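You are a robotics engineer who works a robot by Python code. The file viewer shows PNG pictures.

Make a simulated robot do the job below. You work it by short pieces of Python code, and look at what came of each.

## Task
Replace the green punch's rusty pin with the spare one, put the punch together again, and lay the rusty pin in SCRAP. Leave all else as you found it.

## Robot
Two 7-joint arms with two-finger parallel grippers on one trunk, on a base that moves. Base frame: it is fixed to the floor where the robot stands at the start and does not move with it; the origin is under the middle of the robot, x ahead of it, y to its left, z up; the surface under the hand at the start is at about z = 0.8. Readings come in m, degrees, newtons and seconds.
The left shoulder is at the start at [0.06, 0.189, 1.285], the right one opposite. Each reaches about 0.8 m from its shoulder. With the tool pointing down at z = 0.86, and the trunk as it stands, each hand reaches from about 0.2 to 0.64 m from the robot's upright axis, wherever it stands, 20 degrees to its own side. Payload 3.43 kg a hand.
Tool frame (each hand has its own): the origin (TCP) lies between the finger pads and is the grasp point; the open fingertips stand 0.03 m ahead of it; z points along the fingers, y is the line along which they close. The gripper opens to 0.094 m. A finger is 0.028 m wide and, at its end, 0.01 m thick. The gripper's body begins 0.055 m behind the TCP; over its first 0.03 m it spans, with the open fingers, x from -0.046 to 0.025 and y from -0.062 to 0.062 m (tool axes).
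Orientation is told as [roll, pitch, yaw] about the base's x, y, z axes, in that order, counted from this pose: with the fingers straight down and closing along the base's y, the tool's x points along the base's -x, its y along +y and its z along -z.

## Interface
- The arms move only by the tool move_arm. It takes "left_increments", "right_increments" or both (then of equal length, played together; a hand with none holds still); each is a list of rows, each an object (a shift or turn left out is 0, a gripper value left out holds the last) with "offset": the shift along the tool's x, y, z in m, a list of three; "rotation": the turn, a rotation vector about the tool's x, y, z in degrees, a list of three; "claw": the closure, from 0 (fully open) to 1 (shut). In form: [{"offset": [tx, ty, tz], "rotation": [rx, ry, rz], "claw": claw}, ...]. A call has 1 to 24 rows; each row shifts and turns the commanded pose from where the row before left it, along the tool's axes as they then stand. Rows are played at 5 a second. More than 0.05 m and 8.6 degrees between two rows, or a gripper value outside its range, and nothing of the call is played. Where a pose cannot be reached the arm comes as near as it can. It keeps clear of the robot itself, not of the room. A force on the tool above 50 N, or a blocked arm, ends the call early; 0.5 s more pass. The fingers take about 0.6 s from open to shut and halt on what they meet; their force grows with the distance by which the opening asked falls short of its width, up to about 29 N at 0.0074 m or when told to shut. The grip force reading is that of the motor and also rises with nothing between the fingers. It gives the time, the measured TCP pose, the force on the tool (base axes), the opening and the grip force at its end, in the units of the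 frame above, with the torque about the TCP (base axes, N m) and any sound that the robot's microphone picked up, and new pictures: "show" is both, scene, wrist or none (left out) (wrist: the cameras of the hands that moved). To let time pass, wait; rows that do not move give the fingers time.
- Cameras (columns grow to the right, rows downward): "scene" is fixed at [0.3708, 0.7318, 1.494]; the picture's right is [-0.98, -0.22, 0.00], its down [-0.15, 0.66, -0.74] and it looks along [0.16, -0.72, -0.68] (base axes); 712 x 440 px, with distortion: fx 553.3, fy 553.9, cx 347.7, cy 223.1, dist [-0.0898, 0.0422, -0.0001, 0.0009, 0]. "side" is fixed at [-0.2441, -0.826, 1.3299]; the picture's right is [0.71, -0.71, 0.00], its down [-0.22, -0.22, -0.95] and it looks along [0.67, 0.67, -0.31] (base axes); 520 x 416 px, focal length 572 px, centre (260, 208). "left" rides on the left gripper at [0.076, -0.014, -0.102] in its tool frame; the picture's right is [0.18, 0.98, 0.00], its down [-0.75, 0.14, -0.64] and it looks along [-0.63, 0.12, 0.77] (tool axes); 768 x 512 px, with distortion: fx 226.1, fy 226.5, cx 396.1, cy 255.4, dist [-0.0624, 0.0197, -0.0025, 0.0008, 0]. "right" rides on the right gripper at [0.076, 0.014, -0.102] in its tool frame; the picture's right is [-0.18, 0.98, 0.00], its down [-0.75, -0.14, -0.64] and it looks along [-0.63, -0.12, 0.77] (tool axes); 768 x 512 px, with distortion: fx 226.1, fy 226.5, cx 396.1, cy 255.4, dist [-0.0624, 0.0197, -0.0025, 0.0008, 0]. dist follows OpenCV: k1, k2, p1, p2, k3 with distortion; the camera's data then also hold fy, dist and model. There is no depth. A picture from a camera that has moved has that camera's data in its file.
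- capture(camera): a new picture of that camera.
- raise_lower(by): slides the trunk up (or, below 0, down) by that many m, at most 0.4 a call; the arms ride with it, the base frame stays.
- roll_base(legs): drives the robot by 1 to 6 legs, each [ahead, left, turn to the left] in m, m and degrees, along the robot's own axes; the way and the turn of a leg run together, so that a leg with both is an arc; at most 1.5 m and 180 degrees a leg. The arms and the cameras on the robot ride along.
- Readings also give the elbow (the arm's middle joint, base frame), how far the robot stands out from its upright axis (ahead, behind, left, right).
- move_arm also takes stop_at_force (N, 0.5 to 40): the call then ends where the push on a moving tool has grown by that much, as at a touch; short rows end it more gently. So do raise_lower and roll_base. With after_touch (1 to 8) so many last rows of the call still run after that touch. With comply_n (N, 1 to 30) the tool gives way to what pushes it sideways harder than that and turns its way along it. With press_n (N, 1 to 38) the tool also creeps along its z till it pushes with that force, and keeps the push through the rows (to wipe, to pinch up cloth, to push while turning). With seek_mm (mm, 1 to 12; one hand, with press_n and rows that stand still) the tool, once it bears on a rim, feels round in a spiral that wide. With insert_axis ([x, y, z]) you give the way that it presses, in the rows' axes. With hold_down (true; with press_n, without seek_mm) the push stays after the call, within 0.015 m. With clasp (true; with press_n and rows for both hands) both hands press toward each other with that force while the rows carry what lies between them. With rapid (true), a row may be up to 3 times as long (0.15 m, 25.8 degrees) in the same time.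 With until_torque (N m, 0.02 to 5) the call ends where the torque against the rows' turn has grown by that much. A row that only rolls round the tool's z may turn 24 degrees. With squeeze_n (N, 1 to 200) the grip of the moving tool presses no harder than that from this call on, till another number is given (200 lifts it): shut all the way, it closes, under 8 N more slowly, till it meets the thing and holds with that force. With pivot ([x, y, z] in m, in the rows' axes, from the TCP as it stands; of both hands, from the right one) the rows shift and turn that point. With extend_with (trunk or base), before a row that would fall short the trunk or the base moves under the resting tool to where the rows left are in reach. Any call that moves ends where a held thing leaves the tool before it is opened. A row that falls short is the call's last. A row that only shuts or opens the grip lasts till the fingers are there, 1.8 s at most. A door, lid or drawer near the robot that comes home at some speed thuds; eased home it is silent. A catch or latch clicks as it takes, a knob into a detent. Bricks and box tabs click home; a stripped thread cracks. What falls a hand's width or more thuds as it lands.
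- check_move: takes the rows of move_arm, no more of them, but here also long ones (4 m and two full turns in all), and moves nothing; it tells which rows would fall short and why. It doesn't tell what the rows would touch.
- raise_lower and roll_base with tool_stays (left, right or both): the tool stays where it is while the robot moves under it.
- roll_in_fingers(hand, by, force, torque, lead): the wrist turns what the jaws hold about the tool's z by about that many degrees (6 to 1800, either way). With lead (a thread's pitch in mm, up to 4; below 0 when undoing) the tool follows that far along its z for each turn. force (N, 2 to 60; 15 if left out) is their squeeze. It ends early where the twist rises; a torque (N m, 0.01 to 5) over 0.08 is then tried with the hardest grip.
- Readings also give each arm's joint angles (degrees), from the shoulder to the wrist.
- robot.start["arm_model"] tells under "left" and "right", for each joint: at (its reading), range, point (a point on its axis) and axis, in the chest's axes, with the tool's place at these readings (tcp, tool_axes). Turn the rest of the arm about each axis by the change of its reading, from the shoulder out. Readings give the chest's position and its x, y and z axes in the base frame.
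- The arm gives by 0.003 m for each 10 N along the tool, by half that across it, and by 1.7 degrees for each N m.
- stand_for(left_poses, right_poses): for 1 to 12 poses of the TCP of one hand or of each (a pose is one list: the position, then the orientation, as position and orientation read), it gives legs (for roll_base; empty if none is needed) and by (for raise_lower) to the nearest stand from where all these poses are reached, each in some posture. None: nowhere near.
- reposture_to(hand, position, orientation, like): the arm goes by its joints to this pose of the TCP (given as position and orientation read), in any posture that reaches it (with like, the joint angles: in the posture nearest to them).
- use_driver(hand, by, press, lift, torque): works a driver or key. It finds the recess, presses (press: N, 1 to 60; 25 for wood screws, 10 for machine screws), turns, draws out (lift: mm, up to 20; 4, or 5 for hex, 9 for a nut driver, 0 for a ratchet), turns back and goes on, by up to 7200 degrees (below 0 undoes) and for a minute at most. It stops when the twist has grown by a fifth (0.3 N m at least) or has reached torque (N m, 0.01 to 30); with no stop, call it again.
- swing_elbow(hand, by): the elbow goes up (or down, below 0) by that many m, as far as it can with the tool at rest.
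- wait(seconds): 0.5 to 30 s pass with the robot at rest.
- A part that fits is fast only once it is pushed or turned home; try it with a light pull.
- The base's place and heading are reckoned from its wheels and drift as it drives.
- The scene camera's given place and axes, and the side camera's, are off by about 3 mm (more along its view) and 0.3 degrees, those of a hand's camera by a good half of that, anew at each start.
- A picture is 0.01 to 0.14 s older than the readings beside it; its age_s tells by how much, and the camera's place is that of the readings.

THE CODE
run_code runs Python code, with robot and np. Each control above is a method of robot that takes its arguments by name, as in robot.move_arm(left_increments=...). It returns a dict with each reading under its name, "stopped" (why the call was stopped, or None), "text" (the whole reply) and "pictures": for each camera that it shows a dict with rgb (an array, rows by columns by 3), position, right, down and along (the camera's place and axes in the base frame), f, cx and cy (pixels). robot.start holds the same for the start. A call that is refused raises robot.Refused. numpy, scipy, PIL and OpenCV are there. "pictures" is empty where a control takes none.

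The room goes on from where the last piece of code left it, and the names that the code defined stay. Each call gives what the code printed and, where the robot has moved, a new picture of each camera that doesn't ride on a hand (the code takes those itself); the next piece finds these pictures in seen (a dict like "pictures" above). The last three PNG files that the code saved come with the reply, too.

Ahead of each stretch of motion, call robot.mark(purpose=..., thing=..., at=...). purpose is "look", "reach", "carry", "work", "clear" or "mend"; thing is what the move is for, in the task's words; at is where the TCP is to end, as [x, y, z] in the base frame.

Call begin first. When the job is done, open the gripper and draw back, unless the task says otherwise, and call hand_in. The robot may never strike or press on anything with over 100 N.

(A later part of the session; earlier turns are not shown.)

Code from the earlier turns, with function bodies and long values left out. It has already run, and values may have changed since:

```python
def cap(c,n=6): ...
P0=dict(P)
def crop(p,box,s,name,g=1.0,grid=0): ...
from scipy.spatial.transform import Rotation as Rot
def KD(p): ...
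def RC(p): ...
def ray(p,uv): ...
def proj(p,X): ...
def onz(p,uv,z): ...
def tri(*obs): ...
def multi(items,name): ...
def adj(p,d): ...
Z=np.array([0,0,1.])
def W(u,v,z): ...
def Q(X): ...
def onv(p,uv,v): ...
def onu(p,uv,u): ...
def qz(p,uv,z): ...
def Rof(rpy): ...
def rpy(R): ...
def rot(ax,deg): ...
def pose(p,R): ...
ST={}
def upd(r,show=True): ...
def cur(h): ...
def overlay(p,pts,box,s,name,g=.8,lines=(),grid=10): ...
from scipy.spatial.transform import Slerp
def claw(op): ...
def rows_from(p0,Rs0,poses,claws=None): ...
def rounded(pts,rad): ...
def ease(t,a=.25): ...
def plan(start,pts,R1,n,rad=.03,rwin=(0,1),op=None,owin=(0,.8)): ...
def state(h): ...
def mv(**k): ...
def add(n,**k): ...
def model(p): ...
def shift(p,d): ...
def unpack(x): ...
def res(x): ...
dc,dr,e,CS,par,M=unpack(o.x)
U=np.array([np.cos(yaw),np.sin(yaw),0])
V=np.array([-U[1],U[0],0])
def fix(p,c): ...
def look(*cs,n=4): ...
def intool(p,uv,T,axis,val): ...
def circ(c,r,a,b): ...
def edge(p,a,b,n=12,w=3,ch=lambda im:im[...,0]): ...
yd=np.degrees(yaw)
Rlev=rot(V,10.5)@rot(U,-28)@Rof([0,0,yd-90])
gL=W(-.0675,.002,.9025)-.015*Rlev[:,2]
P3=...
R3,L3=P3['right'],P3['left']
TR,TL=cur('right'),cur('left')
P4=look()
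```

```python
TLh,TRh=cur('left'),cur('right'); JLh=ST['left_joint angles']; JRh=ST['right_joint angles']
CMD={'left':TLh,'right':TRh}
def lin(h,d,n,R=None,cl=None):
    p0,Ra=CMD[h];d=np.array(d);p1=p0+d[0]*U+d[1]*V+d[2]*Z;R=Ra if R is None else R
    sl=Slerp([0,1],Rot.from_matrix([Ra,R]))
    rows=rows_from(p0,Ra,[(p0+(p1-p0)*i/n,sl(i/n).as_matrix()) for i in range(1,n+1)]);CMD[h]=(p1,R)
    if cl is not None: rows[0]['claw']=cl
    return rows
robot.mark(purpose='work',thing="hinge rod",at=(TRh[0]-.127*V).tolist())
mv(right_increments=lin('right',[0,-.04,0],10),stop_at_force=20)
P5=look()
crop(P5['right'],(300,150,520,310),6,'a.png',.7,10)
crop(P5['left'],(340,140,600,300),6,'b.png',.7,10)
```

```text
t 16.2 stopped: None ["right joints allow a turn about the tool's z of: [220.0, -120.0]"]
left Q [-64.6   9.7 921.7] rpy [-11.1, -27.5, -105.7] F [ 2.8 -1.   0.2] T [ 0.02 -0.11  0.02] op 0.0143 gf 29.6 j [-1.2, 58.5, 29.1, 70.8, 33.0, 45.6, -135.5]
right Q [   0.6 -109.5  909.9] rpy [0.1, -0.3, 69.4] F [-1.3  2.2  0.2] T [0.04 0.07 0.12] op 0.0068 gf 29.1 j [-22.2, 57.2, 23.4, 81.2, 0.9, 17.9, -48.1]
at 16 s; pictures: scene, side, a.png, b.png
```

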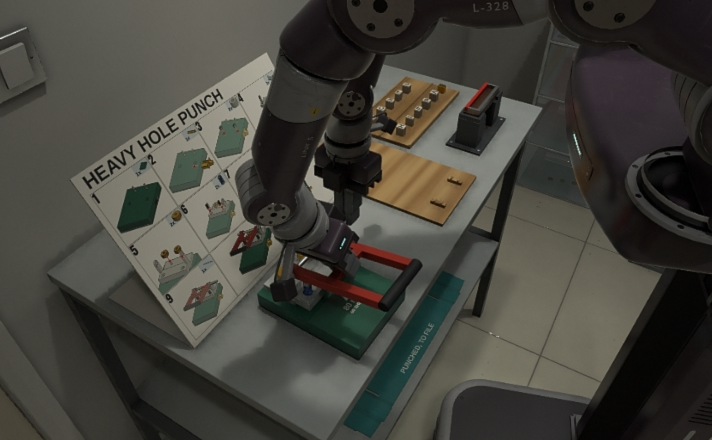

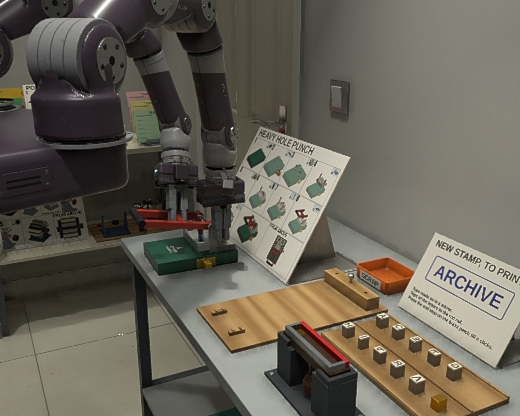

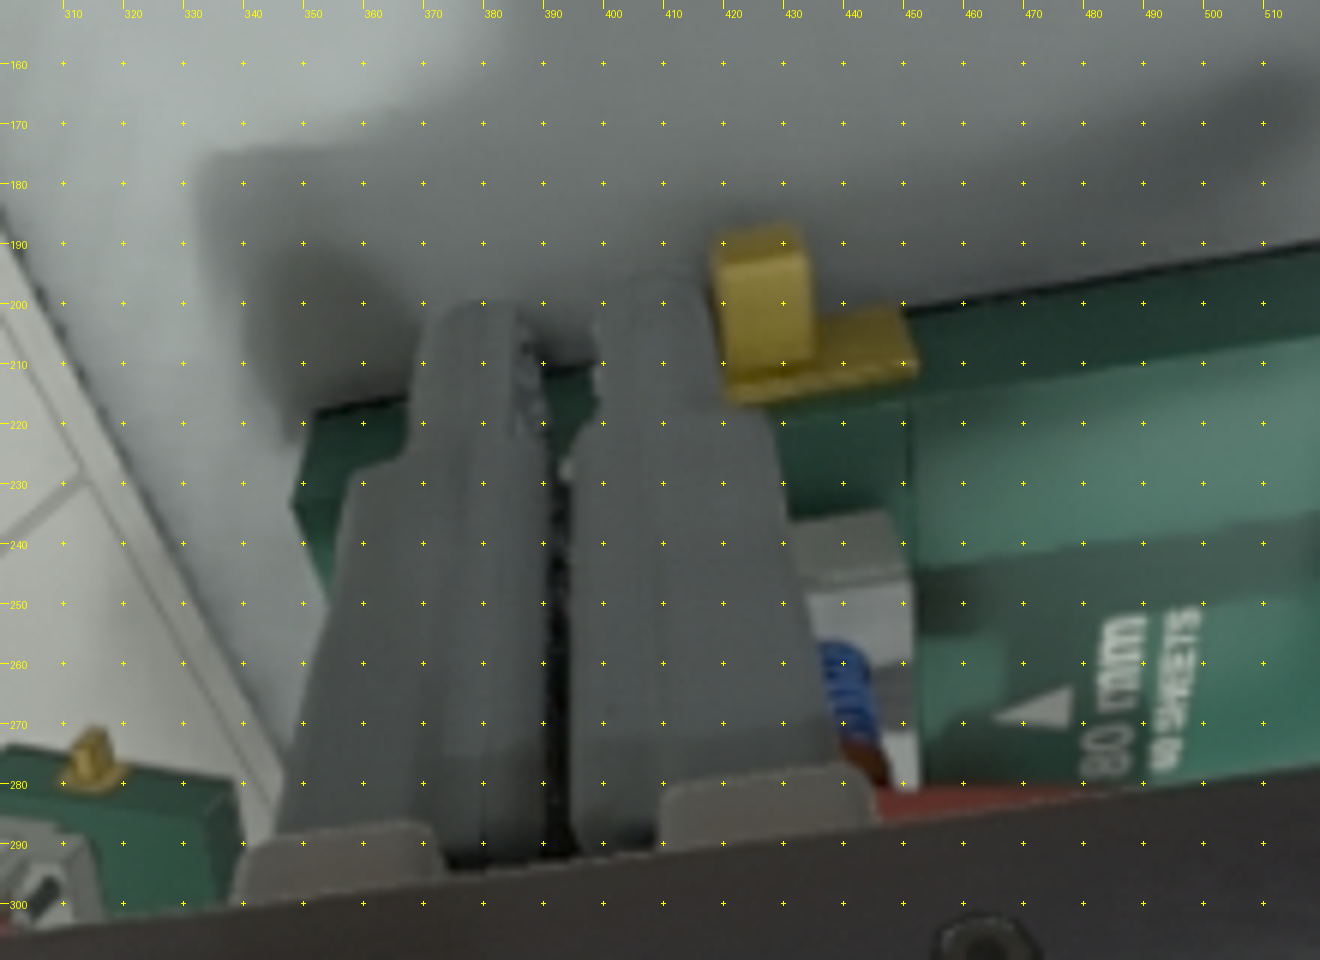

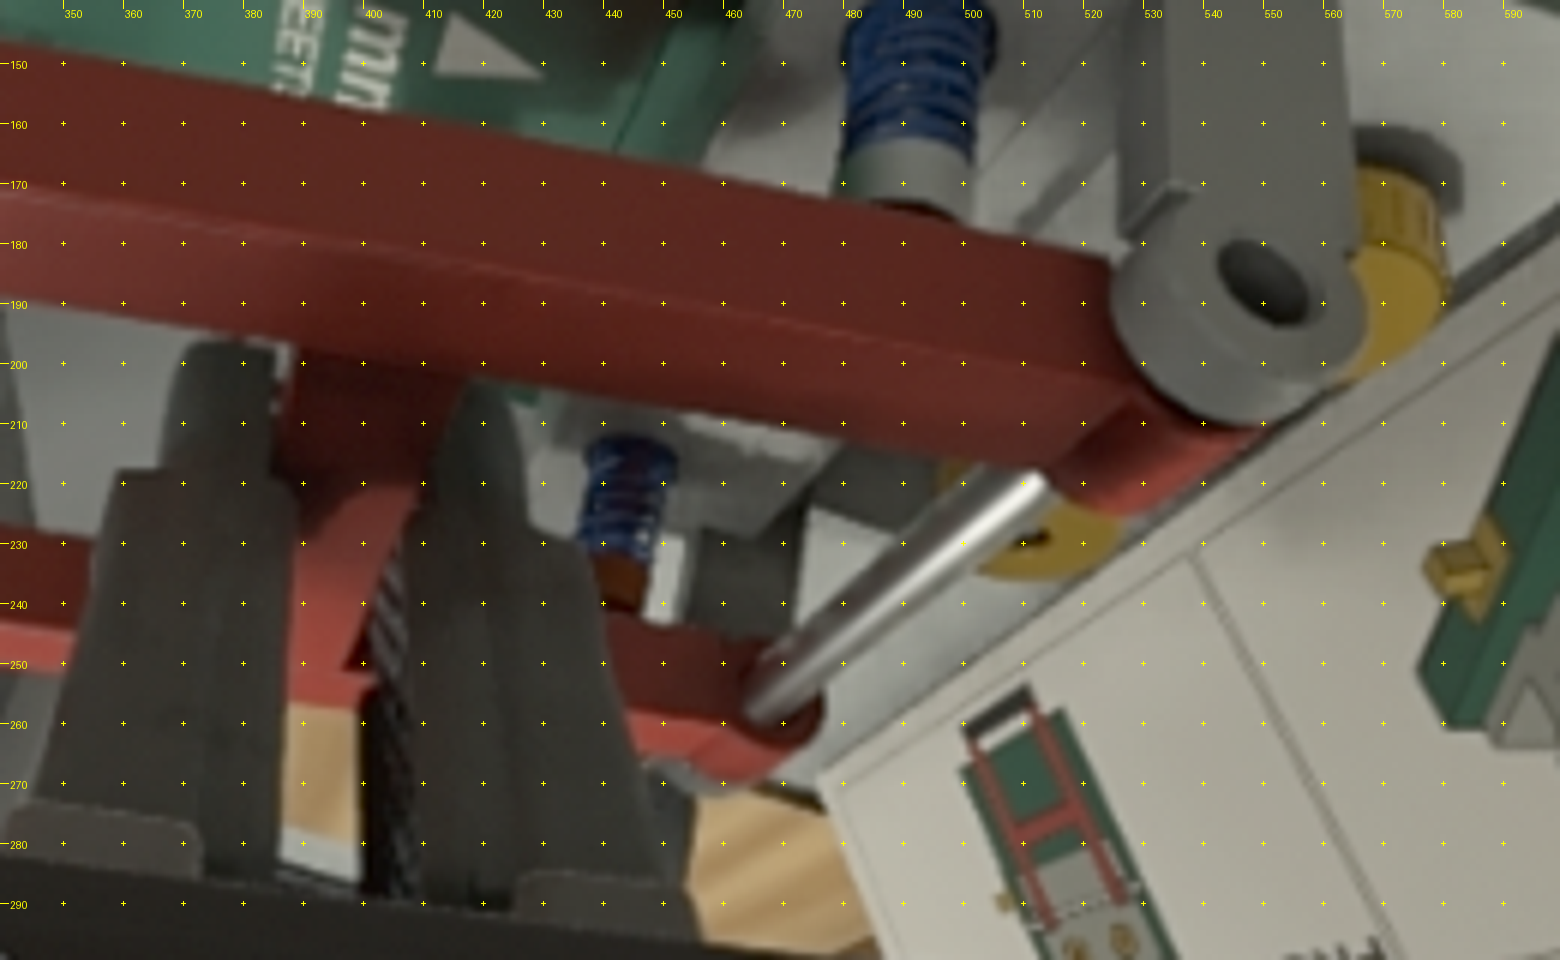

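```python
mv(right_increments=lin('right',[0,-.072,0],12),stop_at_force=15)
P6=look(n=6);TR6=cur('right');TL6=cur('left')
if ST['stopped'] is None:
    mv(right_increments=lin('right',[0,-.016,0],4),stop_at_force=15)
P7=look(n=6);TR7=cur('right');TL7=cur('left')
multi([(P6['left'],(420,230,490,300),11,0.7,10),(P7['left'],(420,230,490,300),11,0.7,10)],'a.png')
multi([(P6['side'],(190,205,270,270),10,0.8,10),(P7['side'],(190,205,270,270),10,0.8,10)],'b.png')
crop(P7['left'],(340,140,600,300),6,'c.png',.7,10)
```

```text
t 19.5 stopped: None ["right joints allow a turn about the tool's z of: [230.0, -110.0]"]
left Q [-64.8   9.5 921.7] rpy [-11.4, -27.5, -105.6] F [ 2.7 -0.9  0.6] T [ 0.04 -0.09  0.07] op 0.0143 gf 29.6 j [-1.2, 58.5, 29.1, 70.8, 32.9, 45.6, -135.4]
right Q [  -0.8 -181.7  911.2] rpy [0.0, -0.4, 69.3] F [-1.3  4.   0.4] T [0.08 0.01 0.05] op 0.0069 gf 28.9 j [-13.8, 51.1, 28.9, 90.0, 1.9, 9.7, -57.5]
t 20.8 stopped: None ["right joints allow a turn about the tool's z of: [230.0, -110.0]"]
left Q [-64.1   9.5 920.9] rpy [-11.2, -27.5, -105.7] F [0.5 0.9 0.1] T [-0.02 -0.11  0.01] op 0.0143 gf 28.7 j [-1.1, 58.5, 29.1, 70.8, 33.0, 45.7, -135.6]
right Q [  -0.8 -198.4  911.7] rpy [0.2, -0.1, 69.2] F [-1.  -0.4  0. ] T [-0.05  0.01 -0.01] op 0.0069 gf 28.9 j [-11.7, 50.2, 29.9, 91.5, 1.3, 8.3, -58.8]
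at 21 s; pictures: scene, side, a.png, b.png, c.png
```

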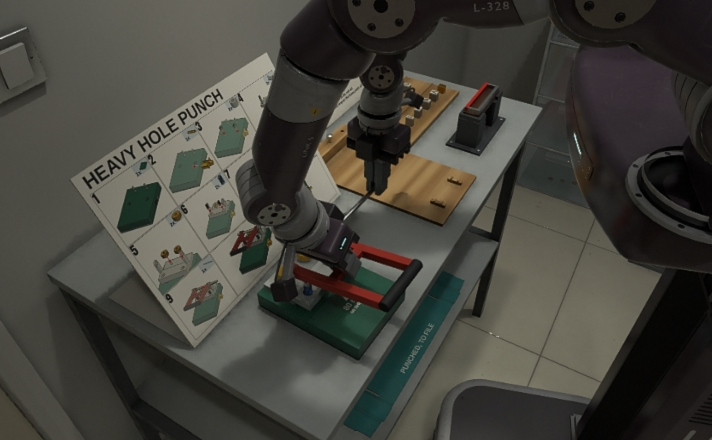

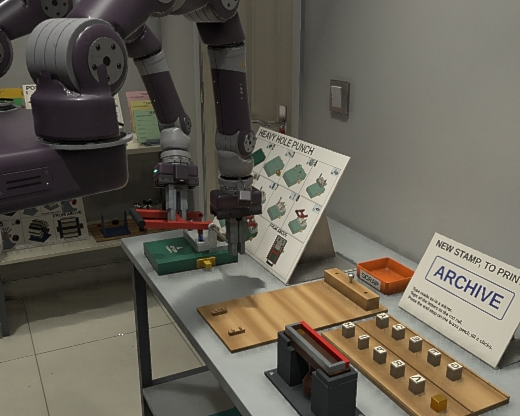

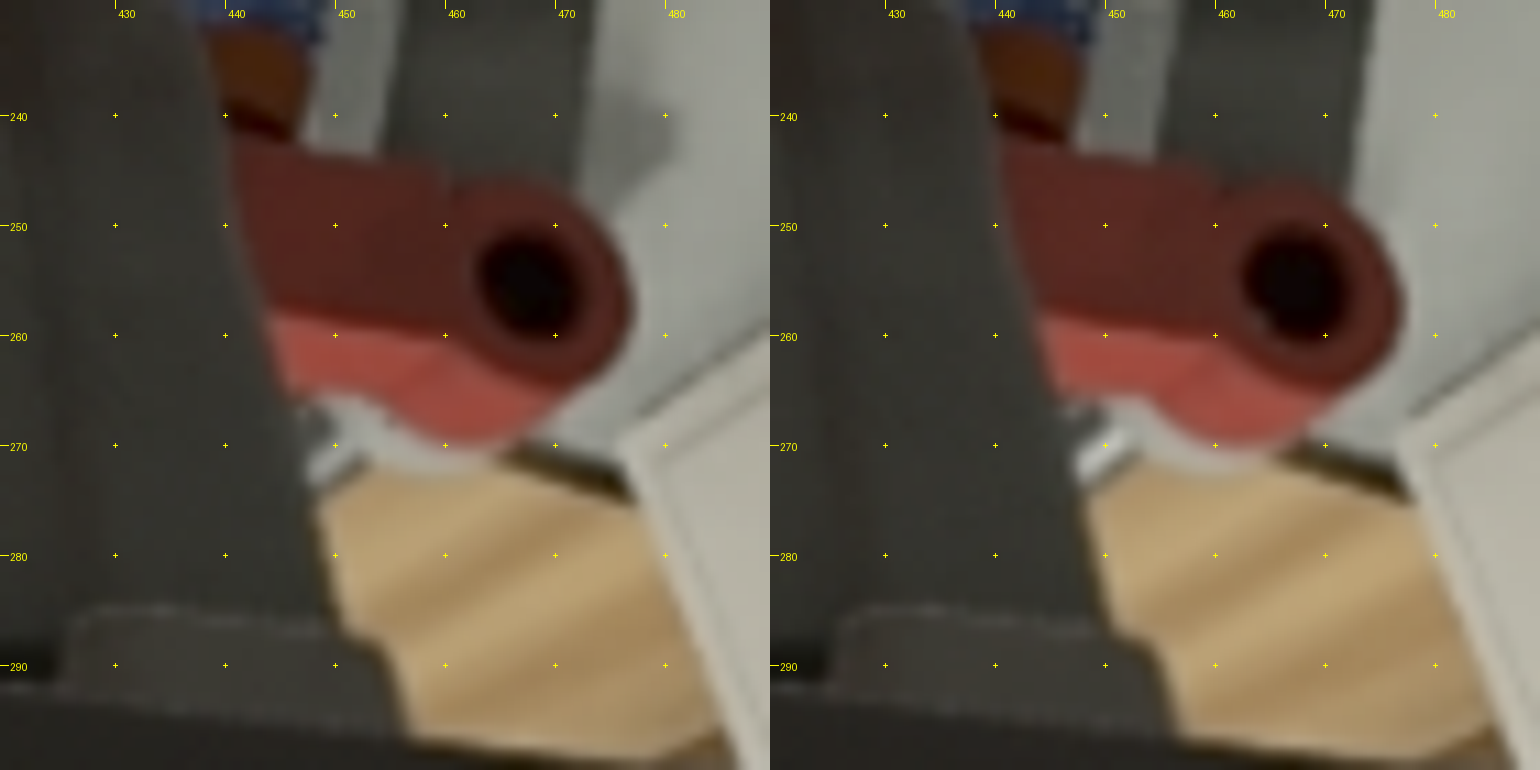

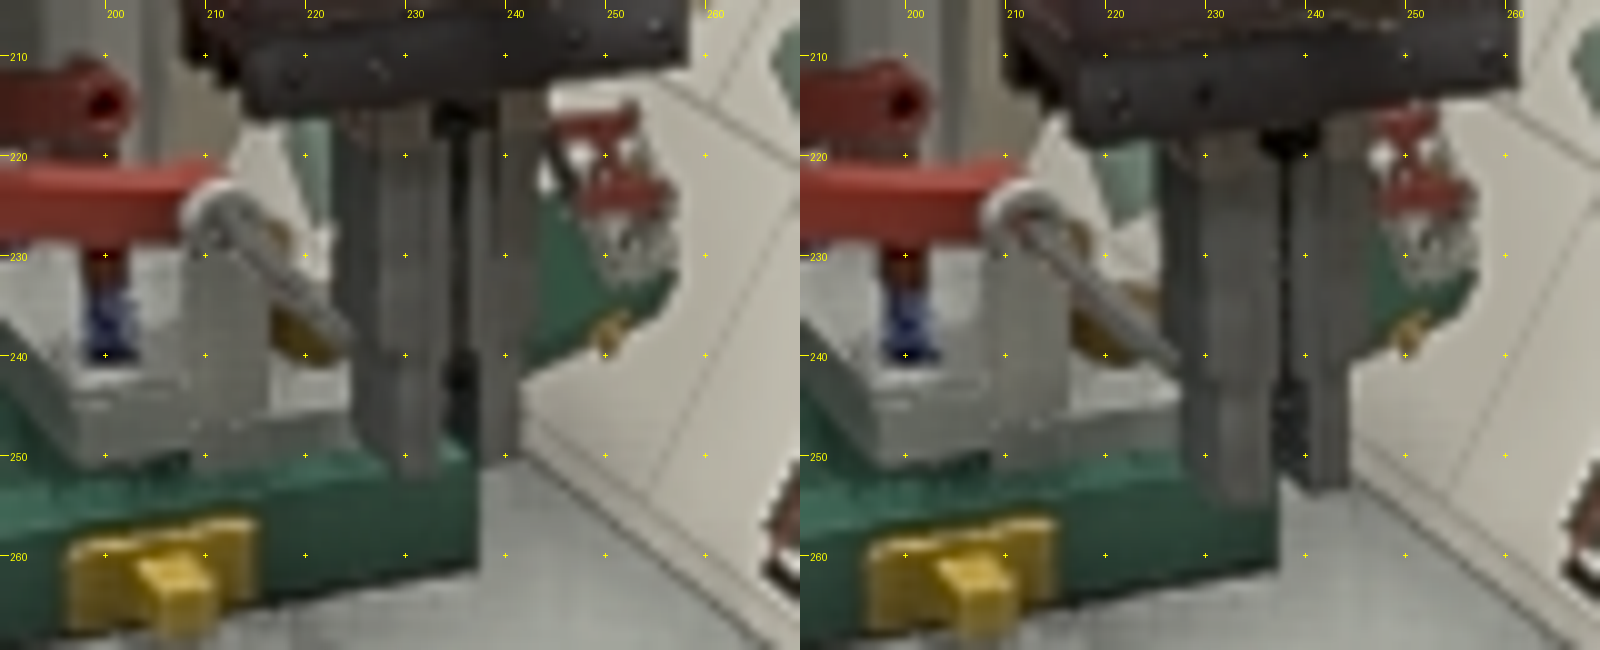

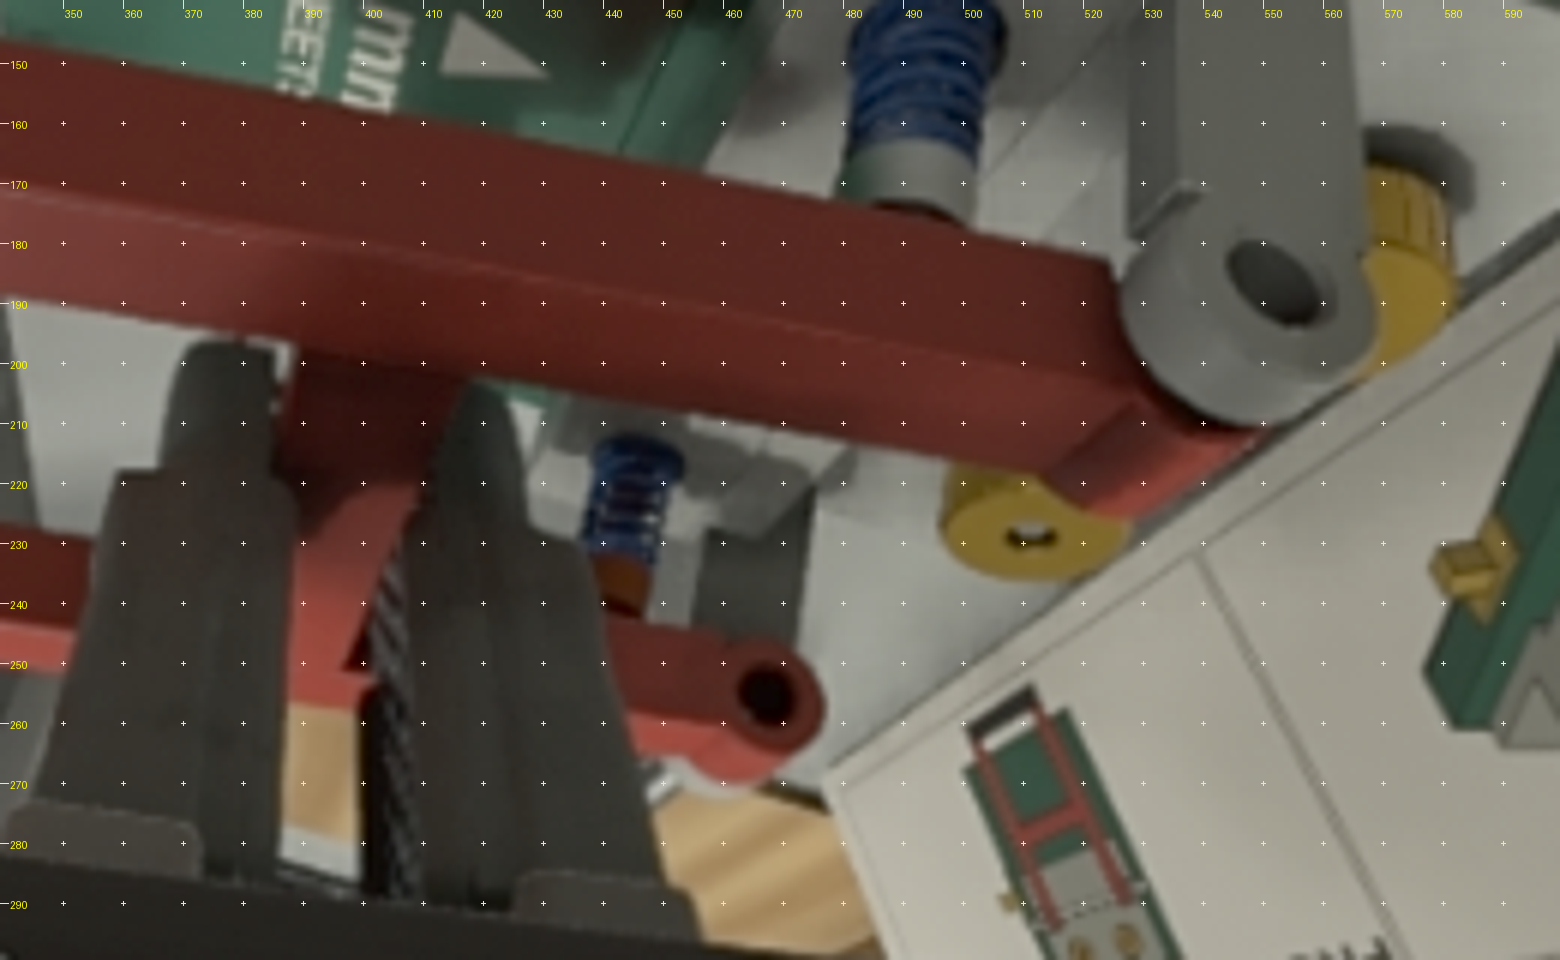

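```python
b=onz(CS['L'],(62,50.5),.805);print(b,Q(b)*1000, onv(CS['L'],(53,49.5),Q(b)[1]),onv(CS['L'],(42,36),Q(b)[1]))
print('press top corners',tri((CS['D'],(302,321)),(CS['R'],(220,212))),tri((CS['D'],(285,325.5)),(CS['R'],(212,186))))
for uv in [(256,150),(268,200),(134,134)]: print(onz(CS['R'],uv,.803))
multi([(CS['R1'],(230,95,325,150),10,0.8,10),(P7['scene'],(420,165,480,220),10,0.8,10)],'a.png')
crop(P7['right'],(0,0,768,320),2,'b.png',.8,50)
crop(P7['scene'],(320,150,420,240),12,'c.png',.7,10)
```

```text
[ 0.4038 -0.0896  0.805 ] [ -62.304 -298.269  805.   ] [ -61.848  -298.269   811.9489] [ -71.6077 -298.269   815.4726]
press top corners (array([ 0.3641, -0.3129,  0.8889]), [array([-0.1,  0.1]), array([-0. ,  0.1])]) (array([ 0.3334, -0.3024,  0.8873]), [array([-1.4,  1.1]), array([-0.3,  2.2])])
[ 0.3165 -0.275   0.803 ]
[ 0.3923 -0.2996  0.803 ]
[ 0.2629 -0.4348  0.803 ]
at 21 s; pictures: a.png, b.png, c.png
```

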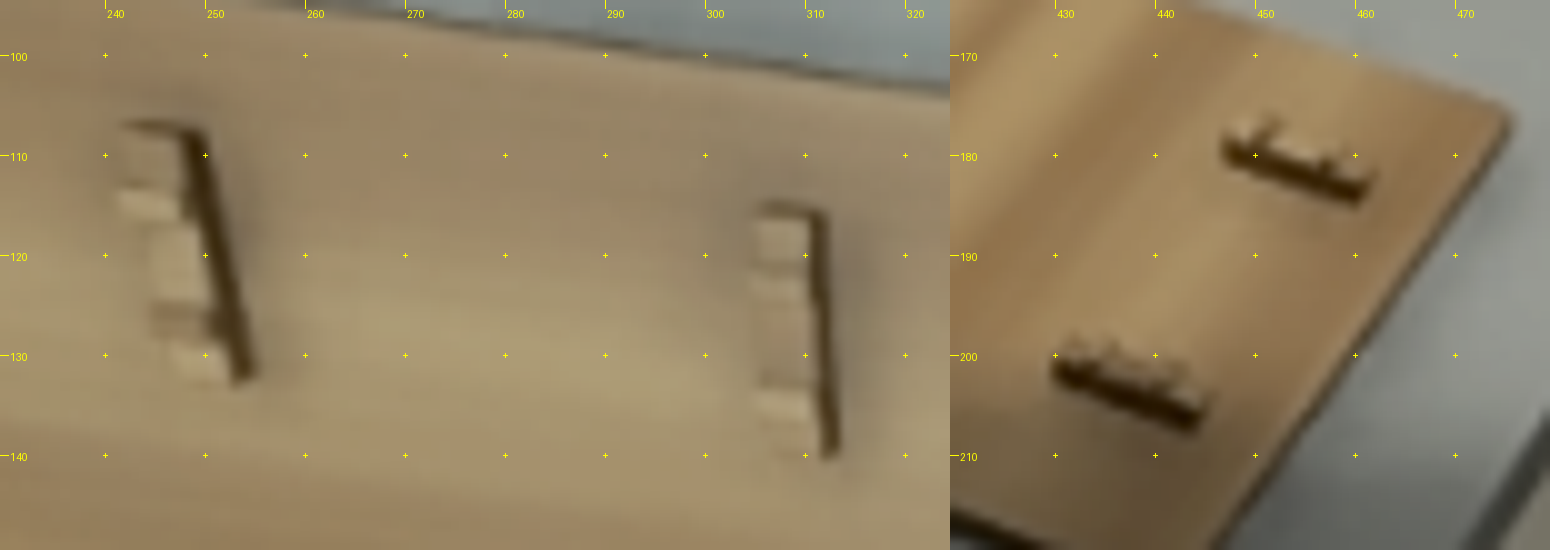

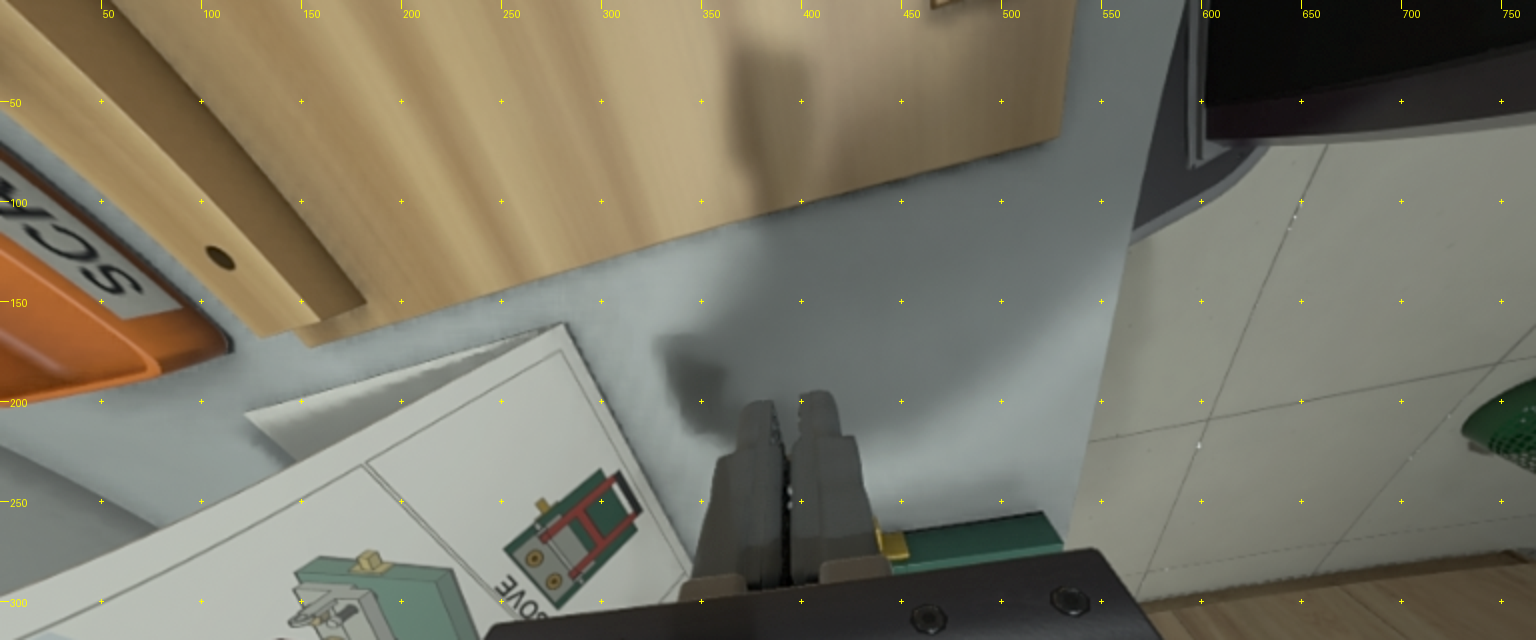

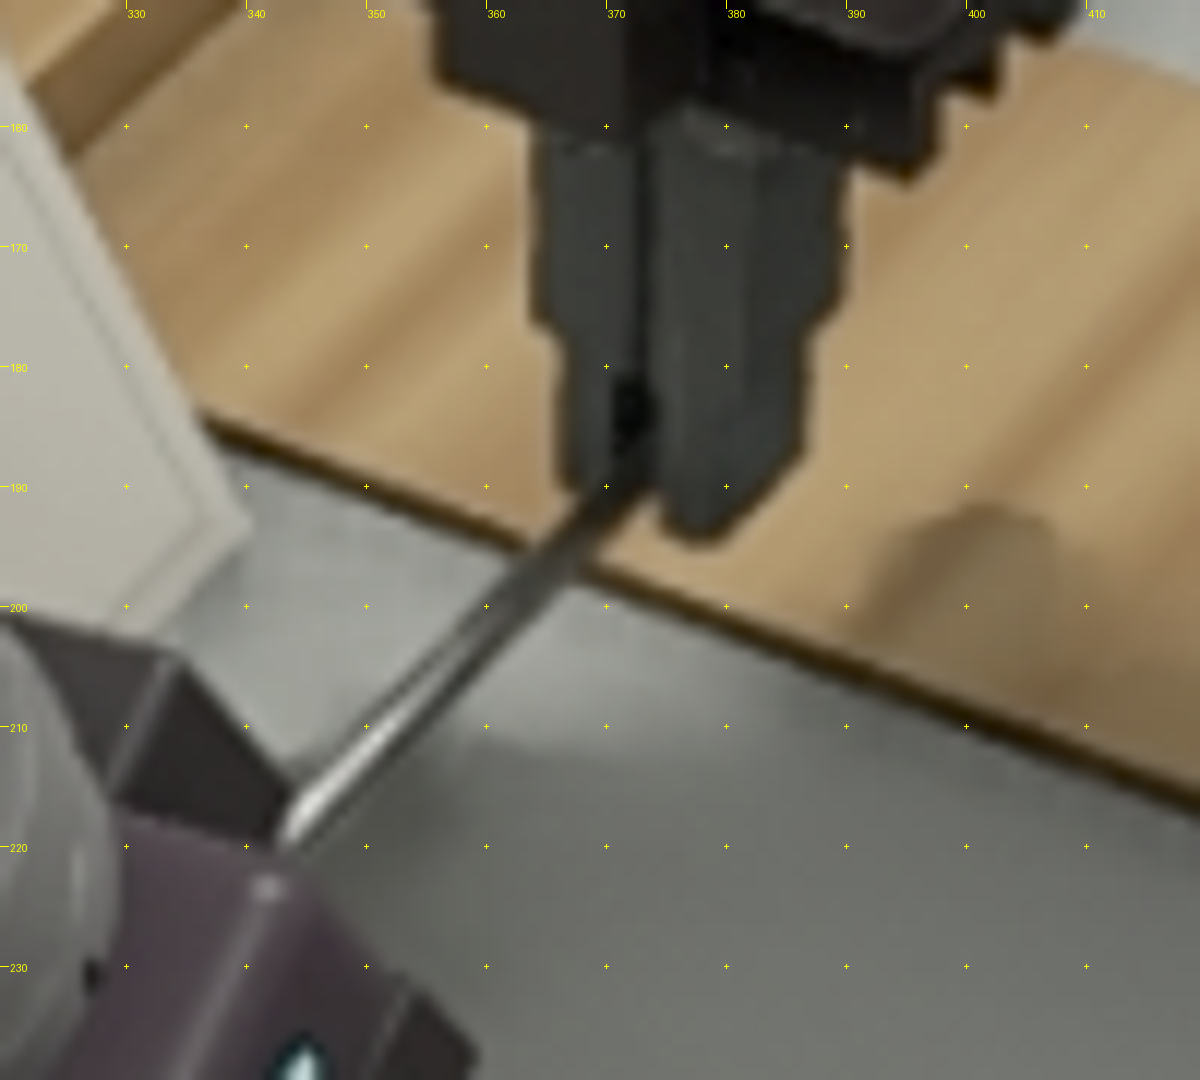

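```python
c1=onz(CS['R1'],(247,120.3),.8115);c2=onz(CS['R1'],(307.9,128.3),.8115);print(c1,c2,np.degrees(np.arctan2(c1[0]-c2[0],c2[1]-c1[1])))
yb=-18.5;Vb=np.array([-np.sin(np.radians(yb)),np.cos(np.radians(yb)),0]);Ub=np.cross(Vb,Z)
Rcr=rot(Z,yb-yd)@TRh[1]
gC=(c1+c2)/2-.0708*Vb;gC[2]=.8383
def go(h,pts,R,n,**k):
    rows=plan(CMD[h],pts,R,n,**k);CMD[h]=(np.array(pts[-1]),R);return rows
old=dict(CMD)
pl=TLh[0]
park=pl-.10*U+.08*V+.035*Z
rl=go('left',[pl-.003*U+.027*Z,pl-.05*U+.033*Z,park],TLh[1],16,rad=.015)
rr=go('right',[CMD['right'][0]-.04*V,gC+.045*Z,gC+.012*Z],Rcr,16,rad=.03,rwin=(.15,.8))
ck=robot.check_move(left_increments=rl,right_increments=rr)['text'];print(ck)
if 'every row' in ck:
    robot.mark(purpose='carry',thing="hinge rod and lever",at=gC.tolist())
    mv(left_increments=rl,right_increments=rr)
    print(Q(park)*1000,Q(gC)*1000)
    P8=look()
    multi([(P8['side'],(195,285,285,360),9,0.8,10),(P8['scene'],(410,150,490,230),9,0.8,10)],'a.png')
    crop(P8['right'],(300,150,520,310),6,'b.png',.7,10)
    crop(P8['left'],(340,140,640,310),5,'c.png',.7,10)
else: CMD=old
```

```text
[ 0.363  -0.1637  0.8115] [ 0.3887 -0.0878  0.8115] -18.76707693315942
max step 0.0134 0.0
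max step 0.0211 0.28
every row is in reach
t 22.6 stopped: stopped in row 6 (left hand): the held thing left the tool; the commanded pose is now the measured one ["left joints allow a turn about the tool's z of: [30.0, -310.0]", "right joints allow a turn about the tool's z of: [360.0, -260.0]", 'stopped in row 6 (left hand): the held thing left the tool; the commanded pose is now the measured one']
left Q [-98.4  11.4 950.9] rpy [-11.4, -27.6, -105.6] F [ 1.1 -0.7 -0.3] T [0.01 0.01 0.01] op 0.0001 gf 23.1 j [0.6, 48.5, 33.4, 80.2, 33.9, 42.9, -139.1]
right Q [ -14.1 -276.9  903.8] rpy [0.2, 0.0, 69.9] F [-0.  -0.4  0.1] T [-0.04  0.01  0.03] op 0.0069 gf 28.8 j [-0.8, 43.9, 40.7, 94.7, 5.9, 0.7, -74.9]
[-164.4246   89.7127  956.8   ] [ -72.9734 -412.745   838.3   ]
at 23 s; pictures: scene, side, a.png, b.png, c.png
```

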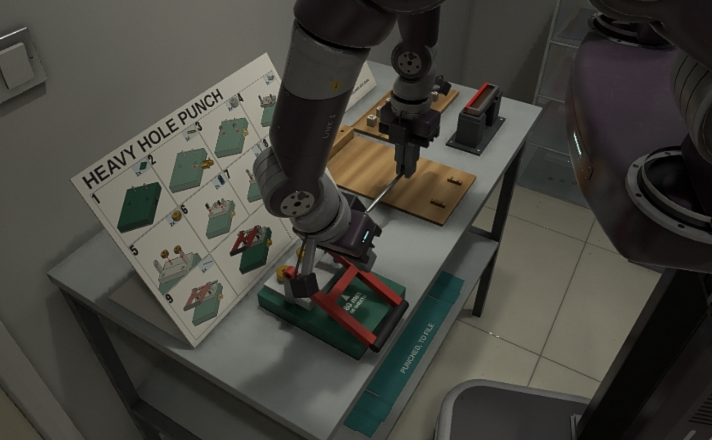

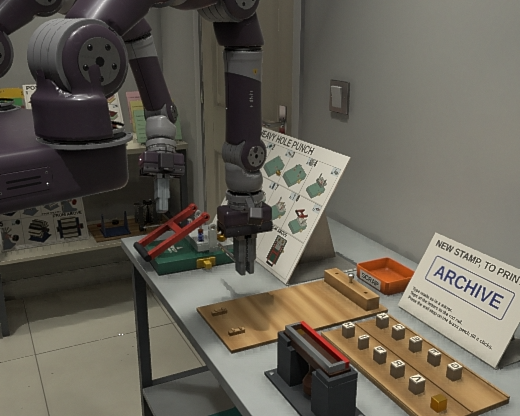

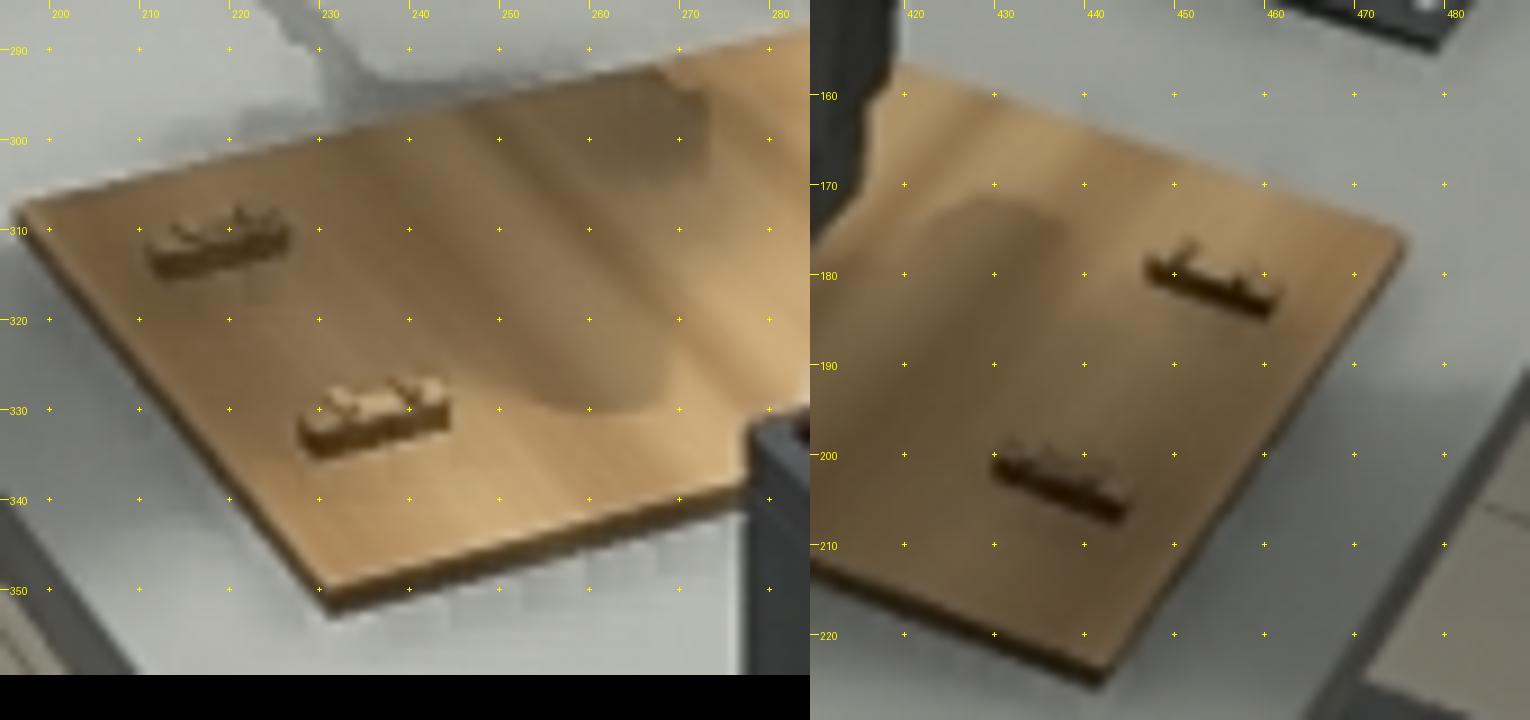

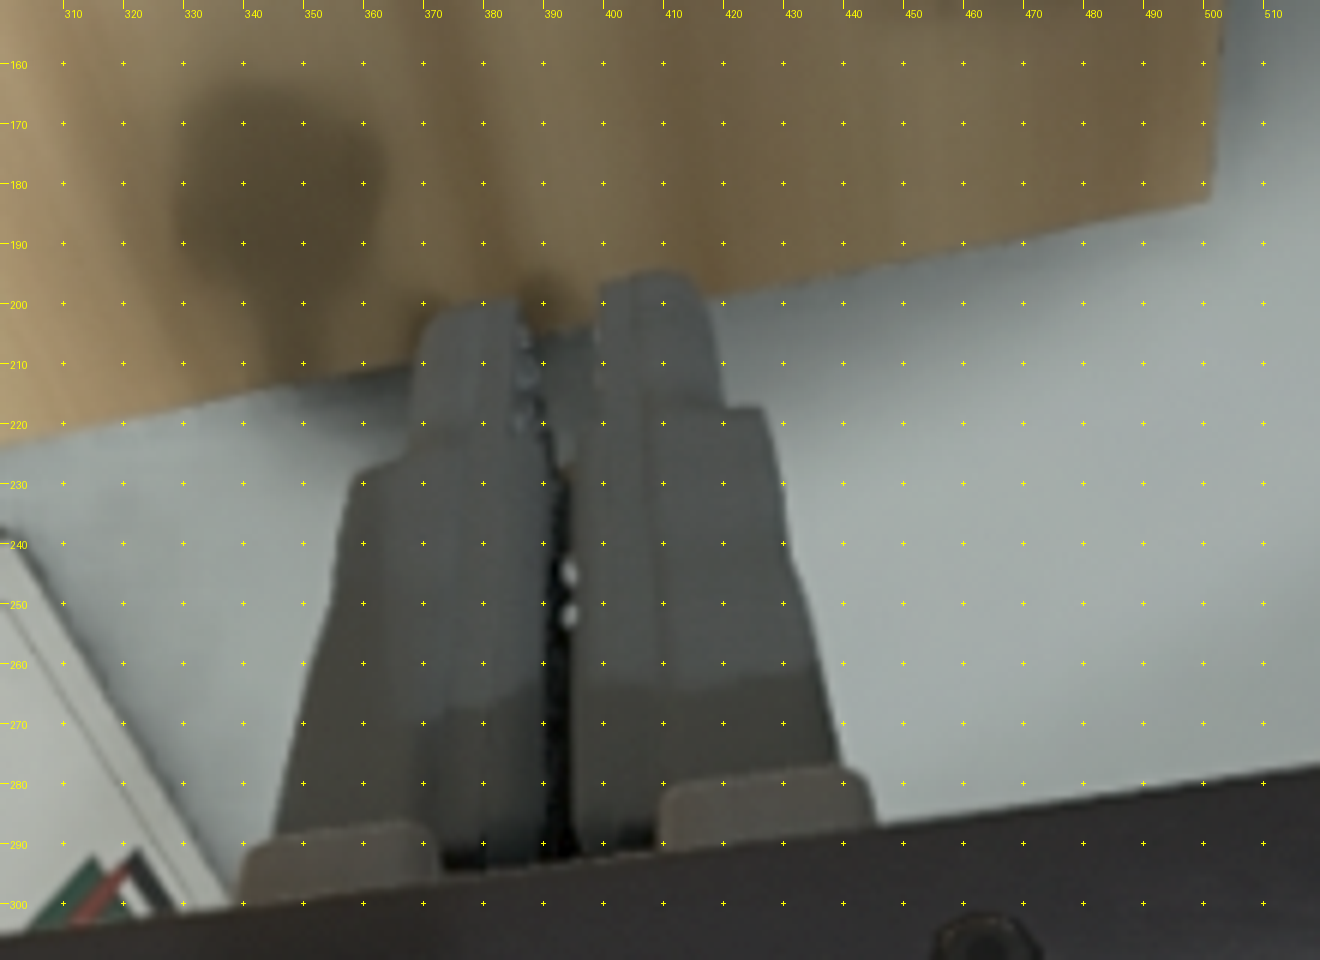

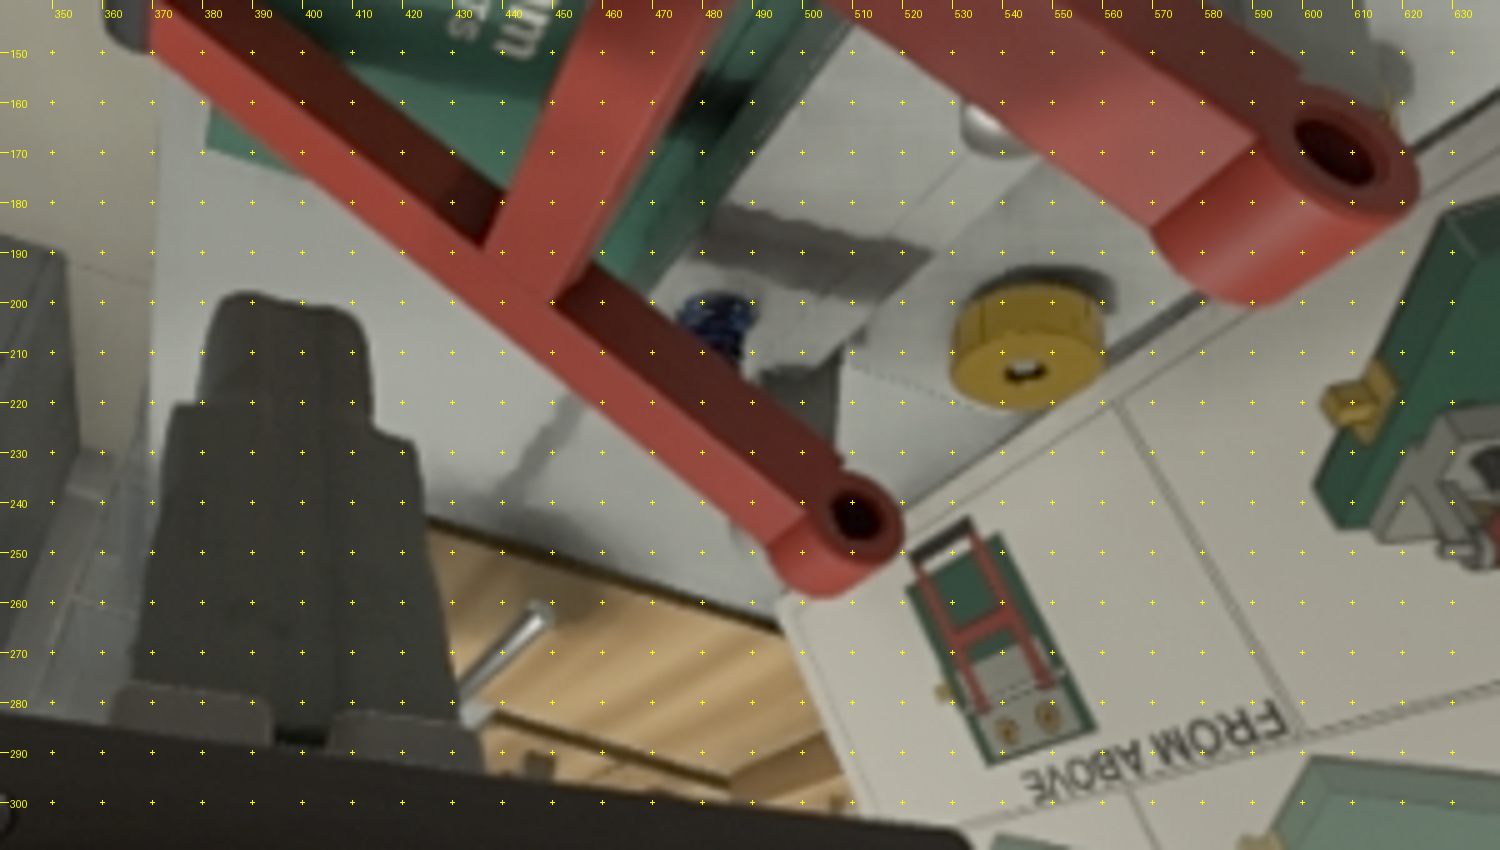

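```python
print(ST['text'])
P8=look(n=6)
crop(P8['left'],(280,0,660,280),4,'a.png',.7,20)
crop(P8['side'],(120,190,250,290),11,'b.png',.75,10)
crop(P8['scene'],(250,230,430,370),8,'c.png',.7,10)
```

```text
t: 22.6
left_position: [0.4794, 0.2129, 0.9509]
left_orientation: [-11.4, -27.6, -105.6]
left_contact_force: [0.8, -1.0, -0.3]
left_wrist_torque: [0.01, 0.01, 0.01]
left_opening: 0.0001
left_grasp_force: 23.1
left_joint angles: [0.6, 48.5, 33.4, 80.2, 33.9, 42.9, -139.1]
left_elbow: [0.4254, 0.2877, 1.379]
right_position: [0.4564, -0.0866, 0.9038]
right_orientation: [0.2, 0.0, 69.9]
right_contact_force: [-0.2, -0.4, 0.1]
right_wrist_torque: [-0.03, 0.02, 0.03]
right_opening: 0.0069
right_grasp_force: 28.8
right_joint angles: [-0.8, 43.9, 40.7, 94.7, 5.9, 0.7, -74.9]
right_elbow: [0.4148, -0.0884, 1.3807]
left joints allow a turn about the tool's z of: [30.0, -310.0]
right joints allow a turn about the tool's z of: [360.0, -260.0]
trunk travel left (down, up): [-0.857, 0.133]
robot x, y, heading: [0.088, 0.0969, -0.0]
stands out: [0.518, 0.262, 0.256, 0.279]
chest position: [0.0875, 0.0982, 1.2846]
chest axes: [[1.0, -0.001, -0.0023], [0.001, 1.0, -0.0001], [0.0023, 0.0001, 1.0]]
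stopped in row 6 (left hand): the held thing left the tool; the commanded pose is now the measured one
at 23 s; pictures: a.png, b.png, c.png
```

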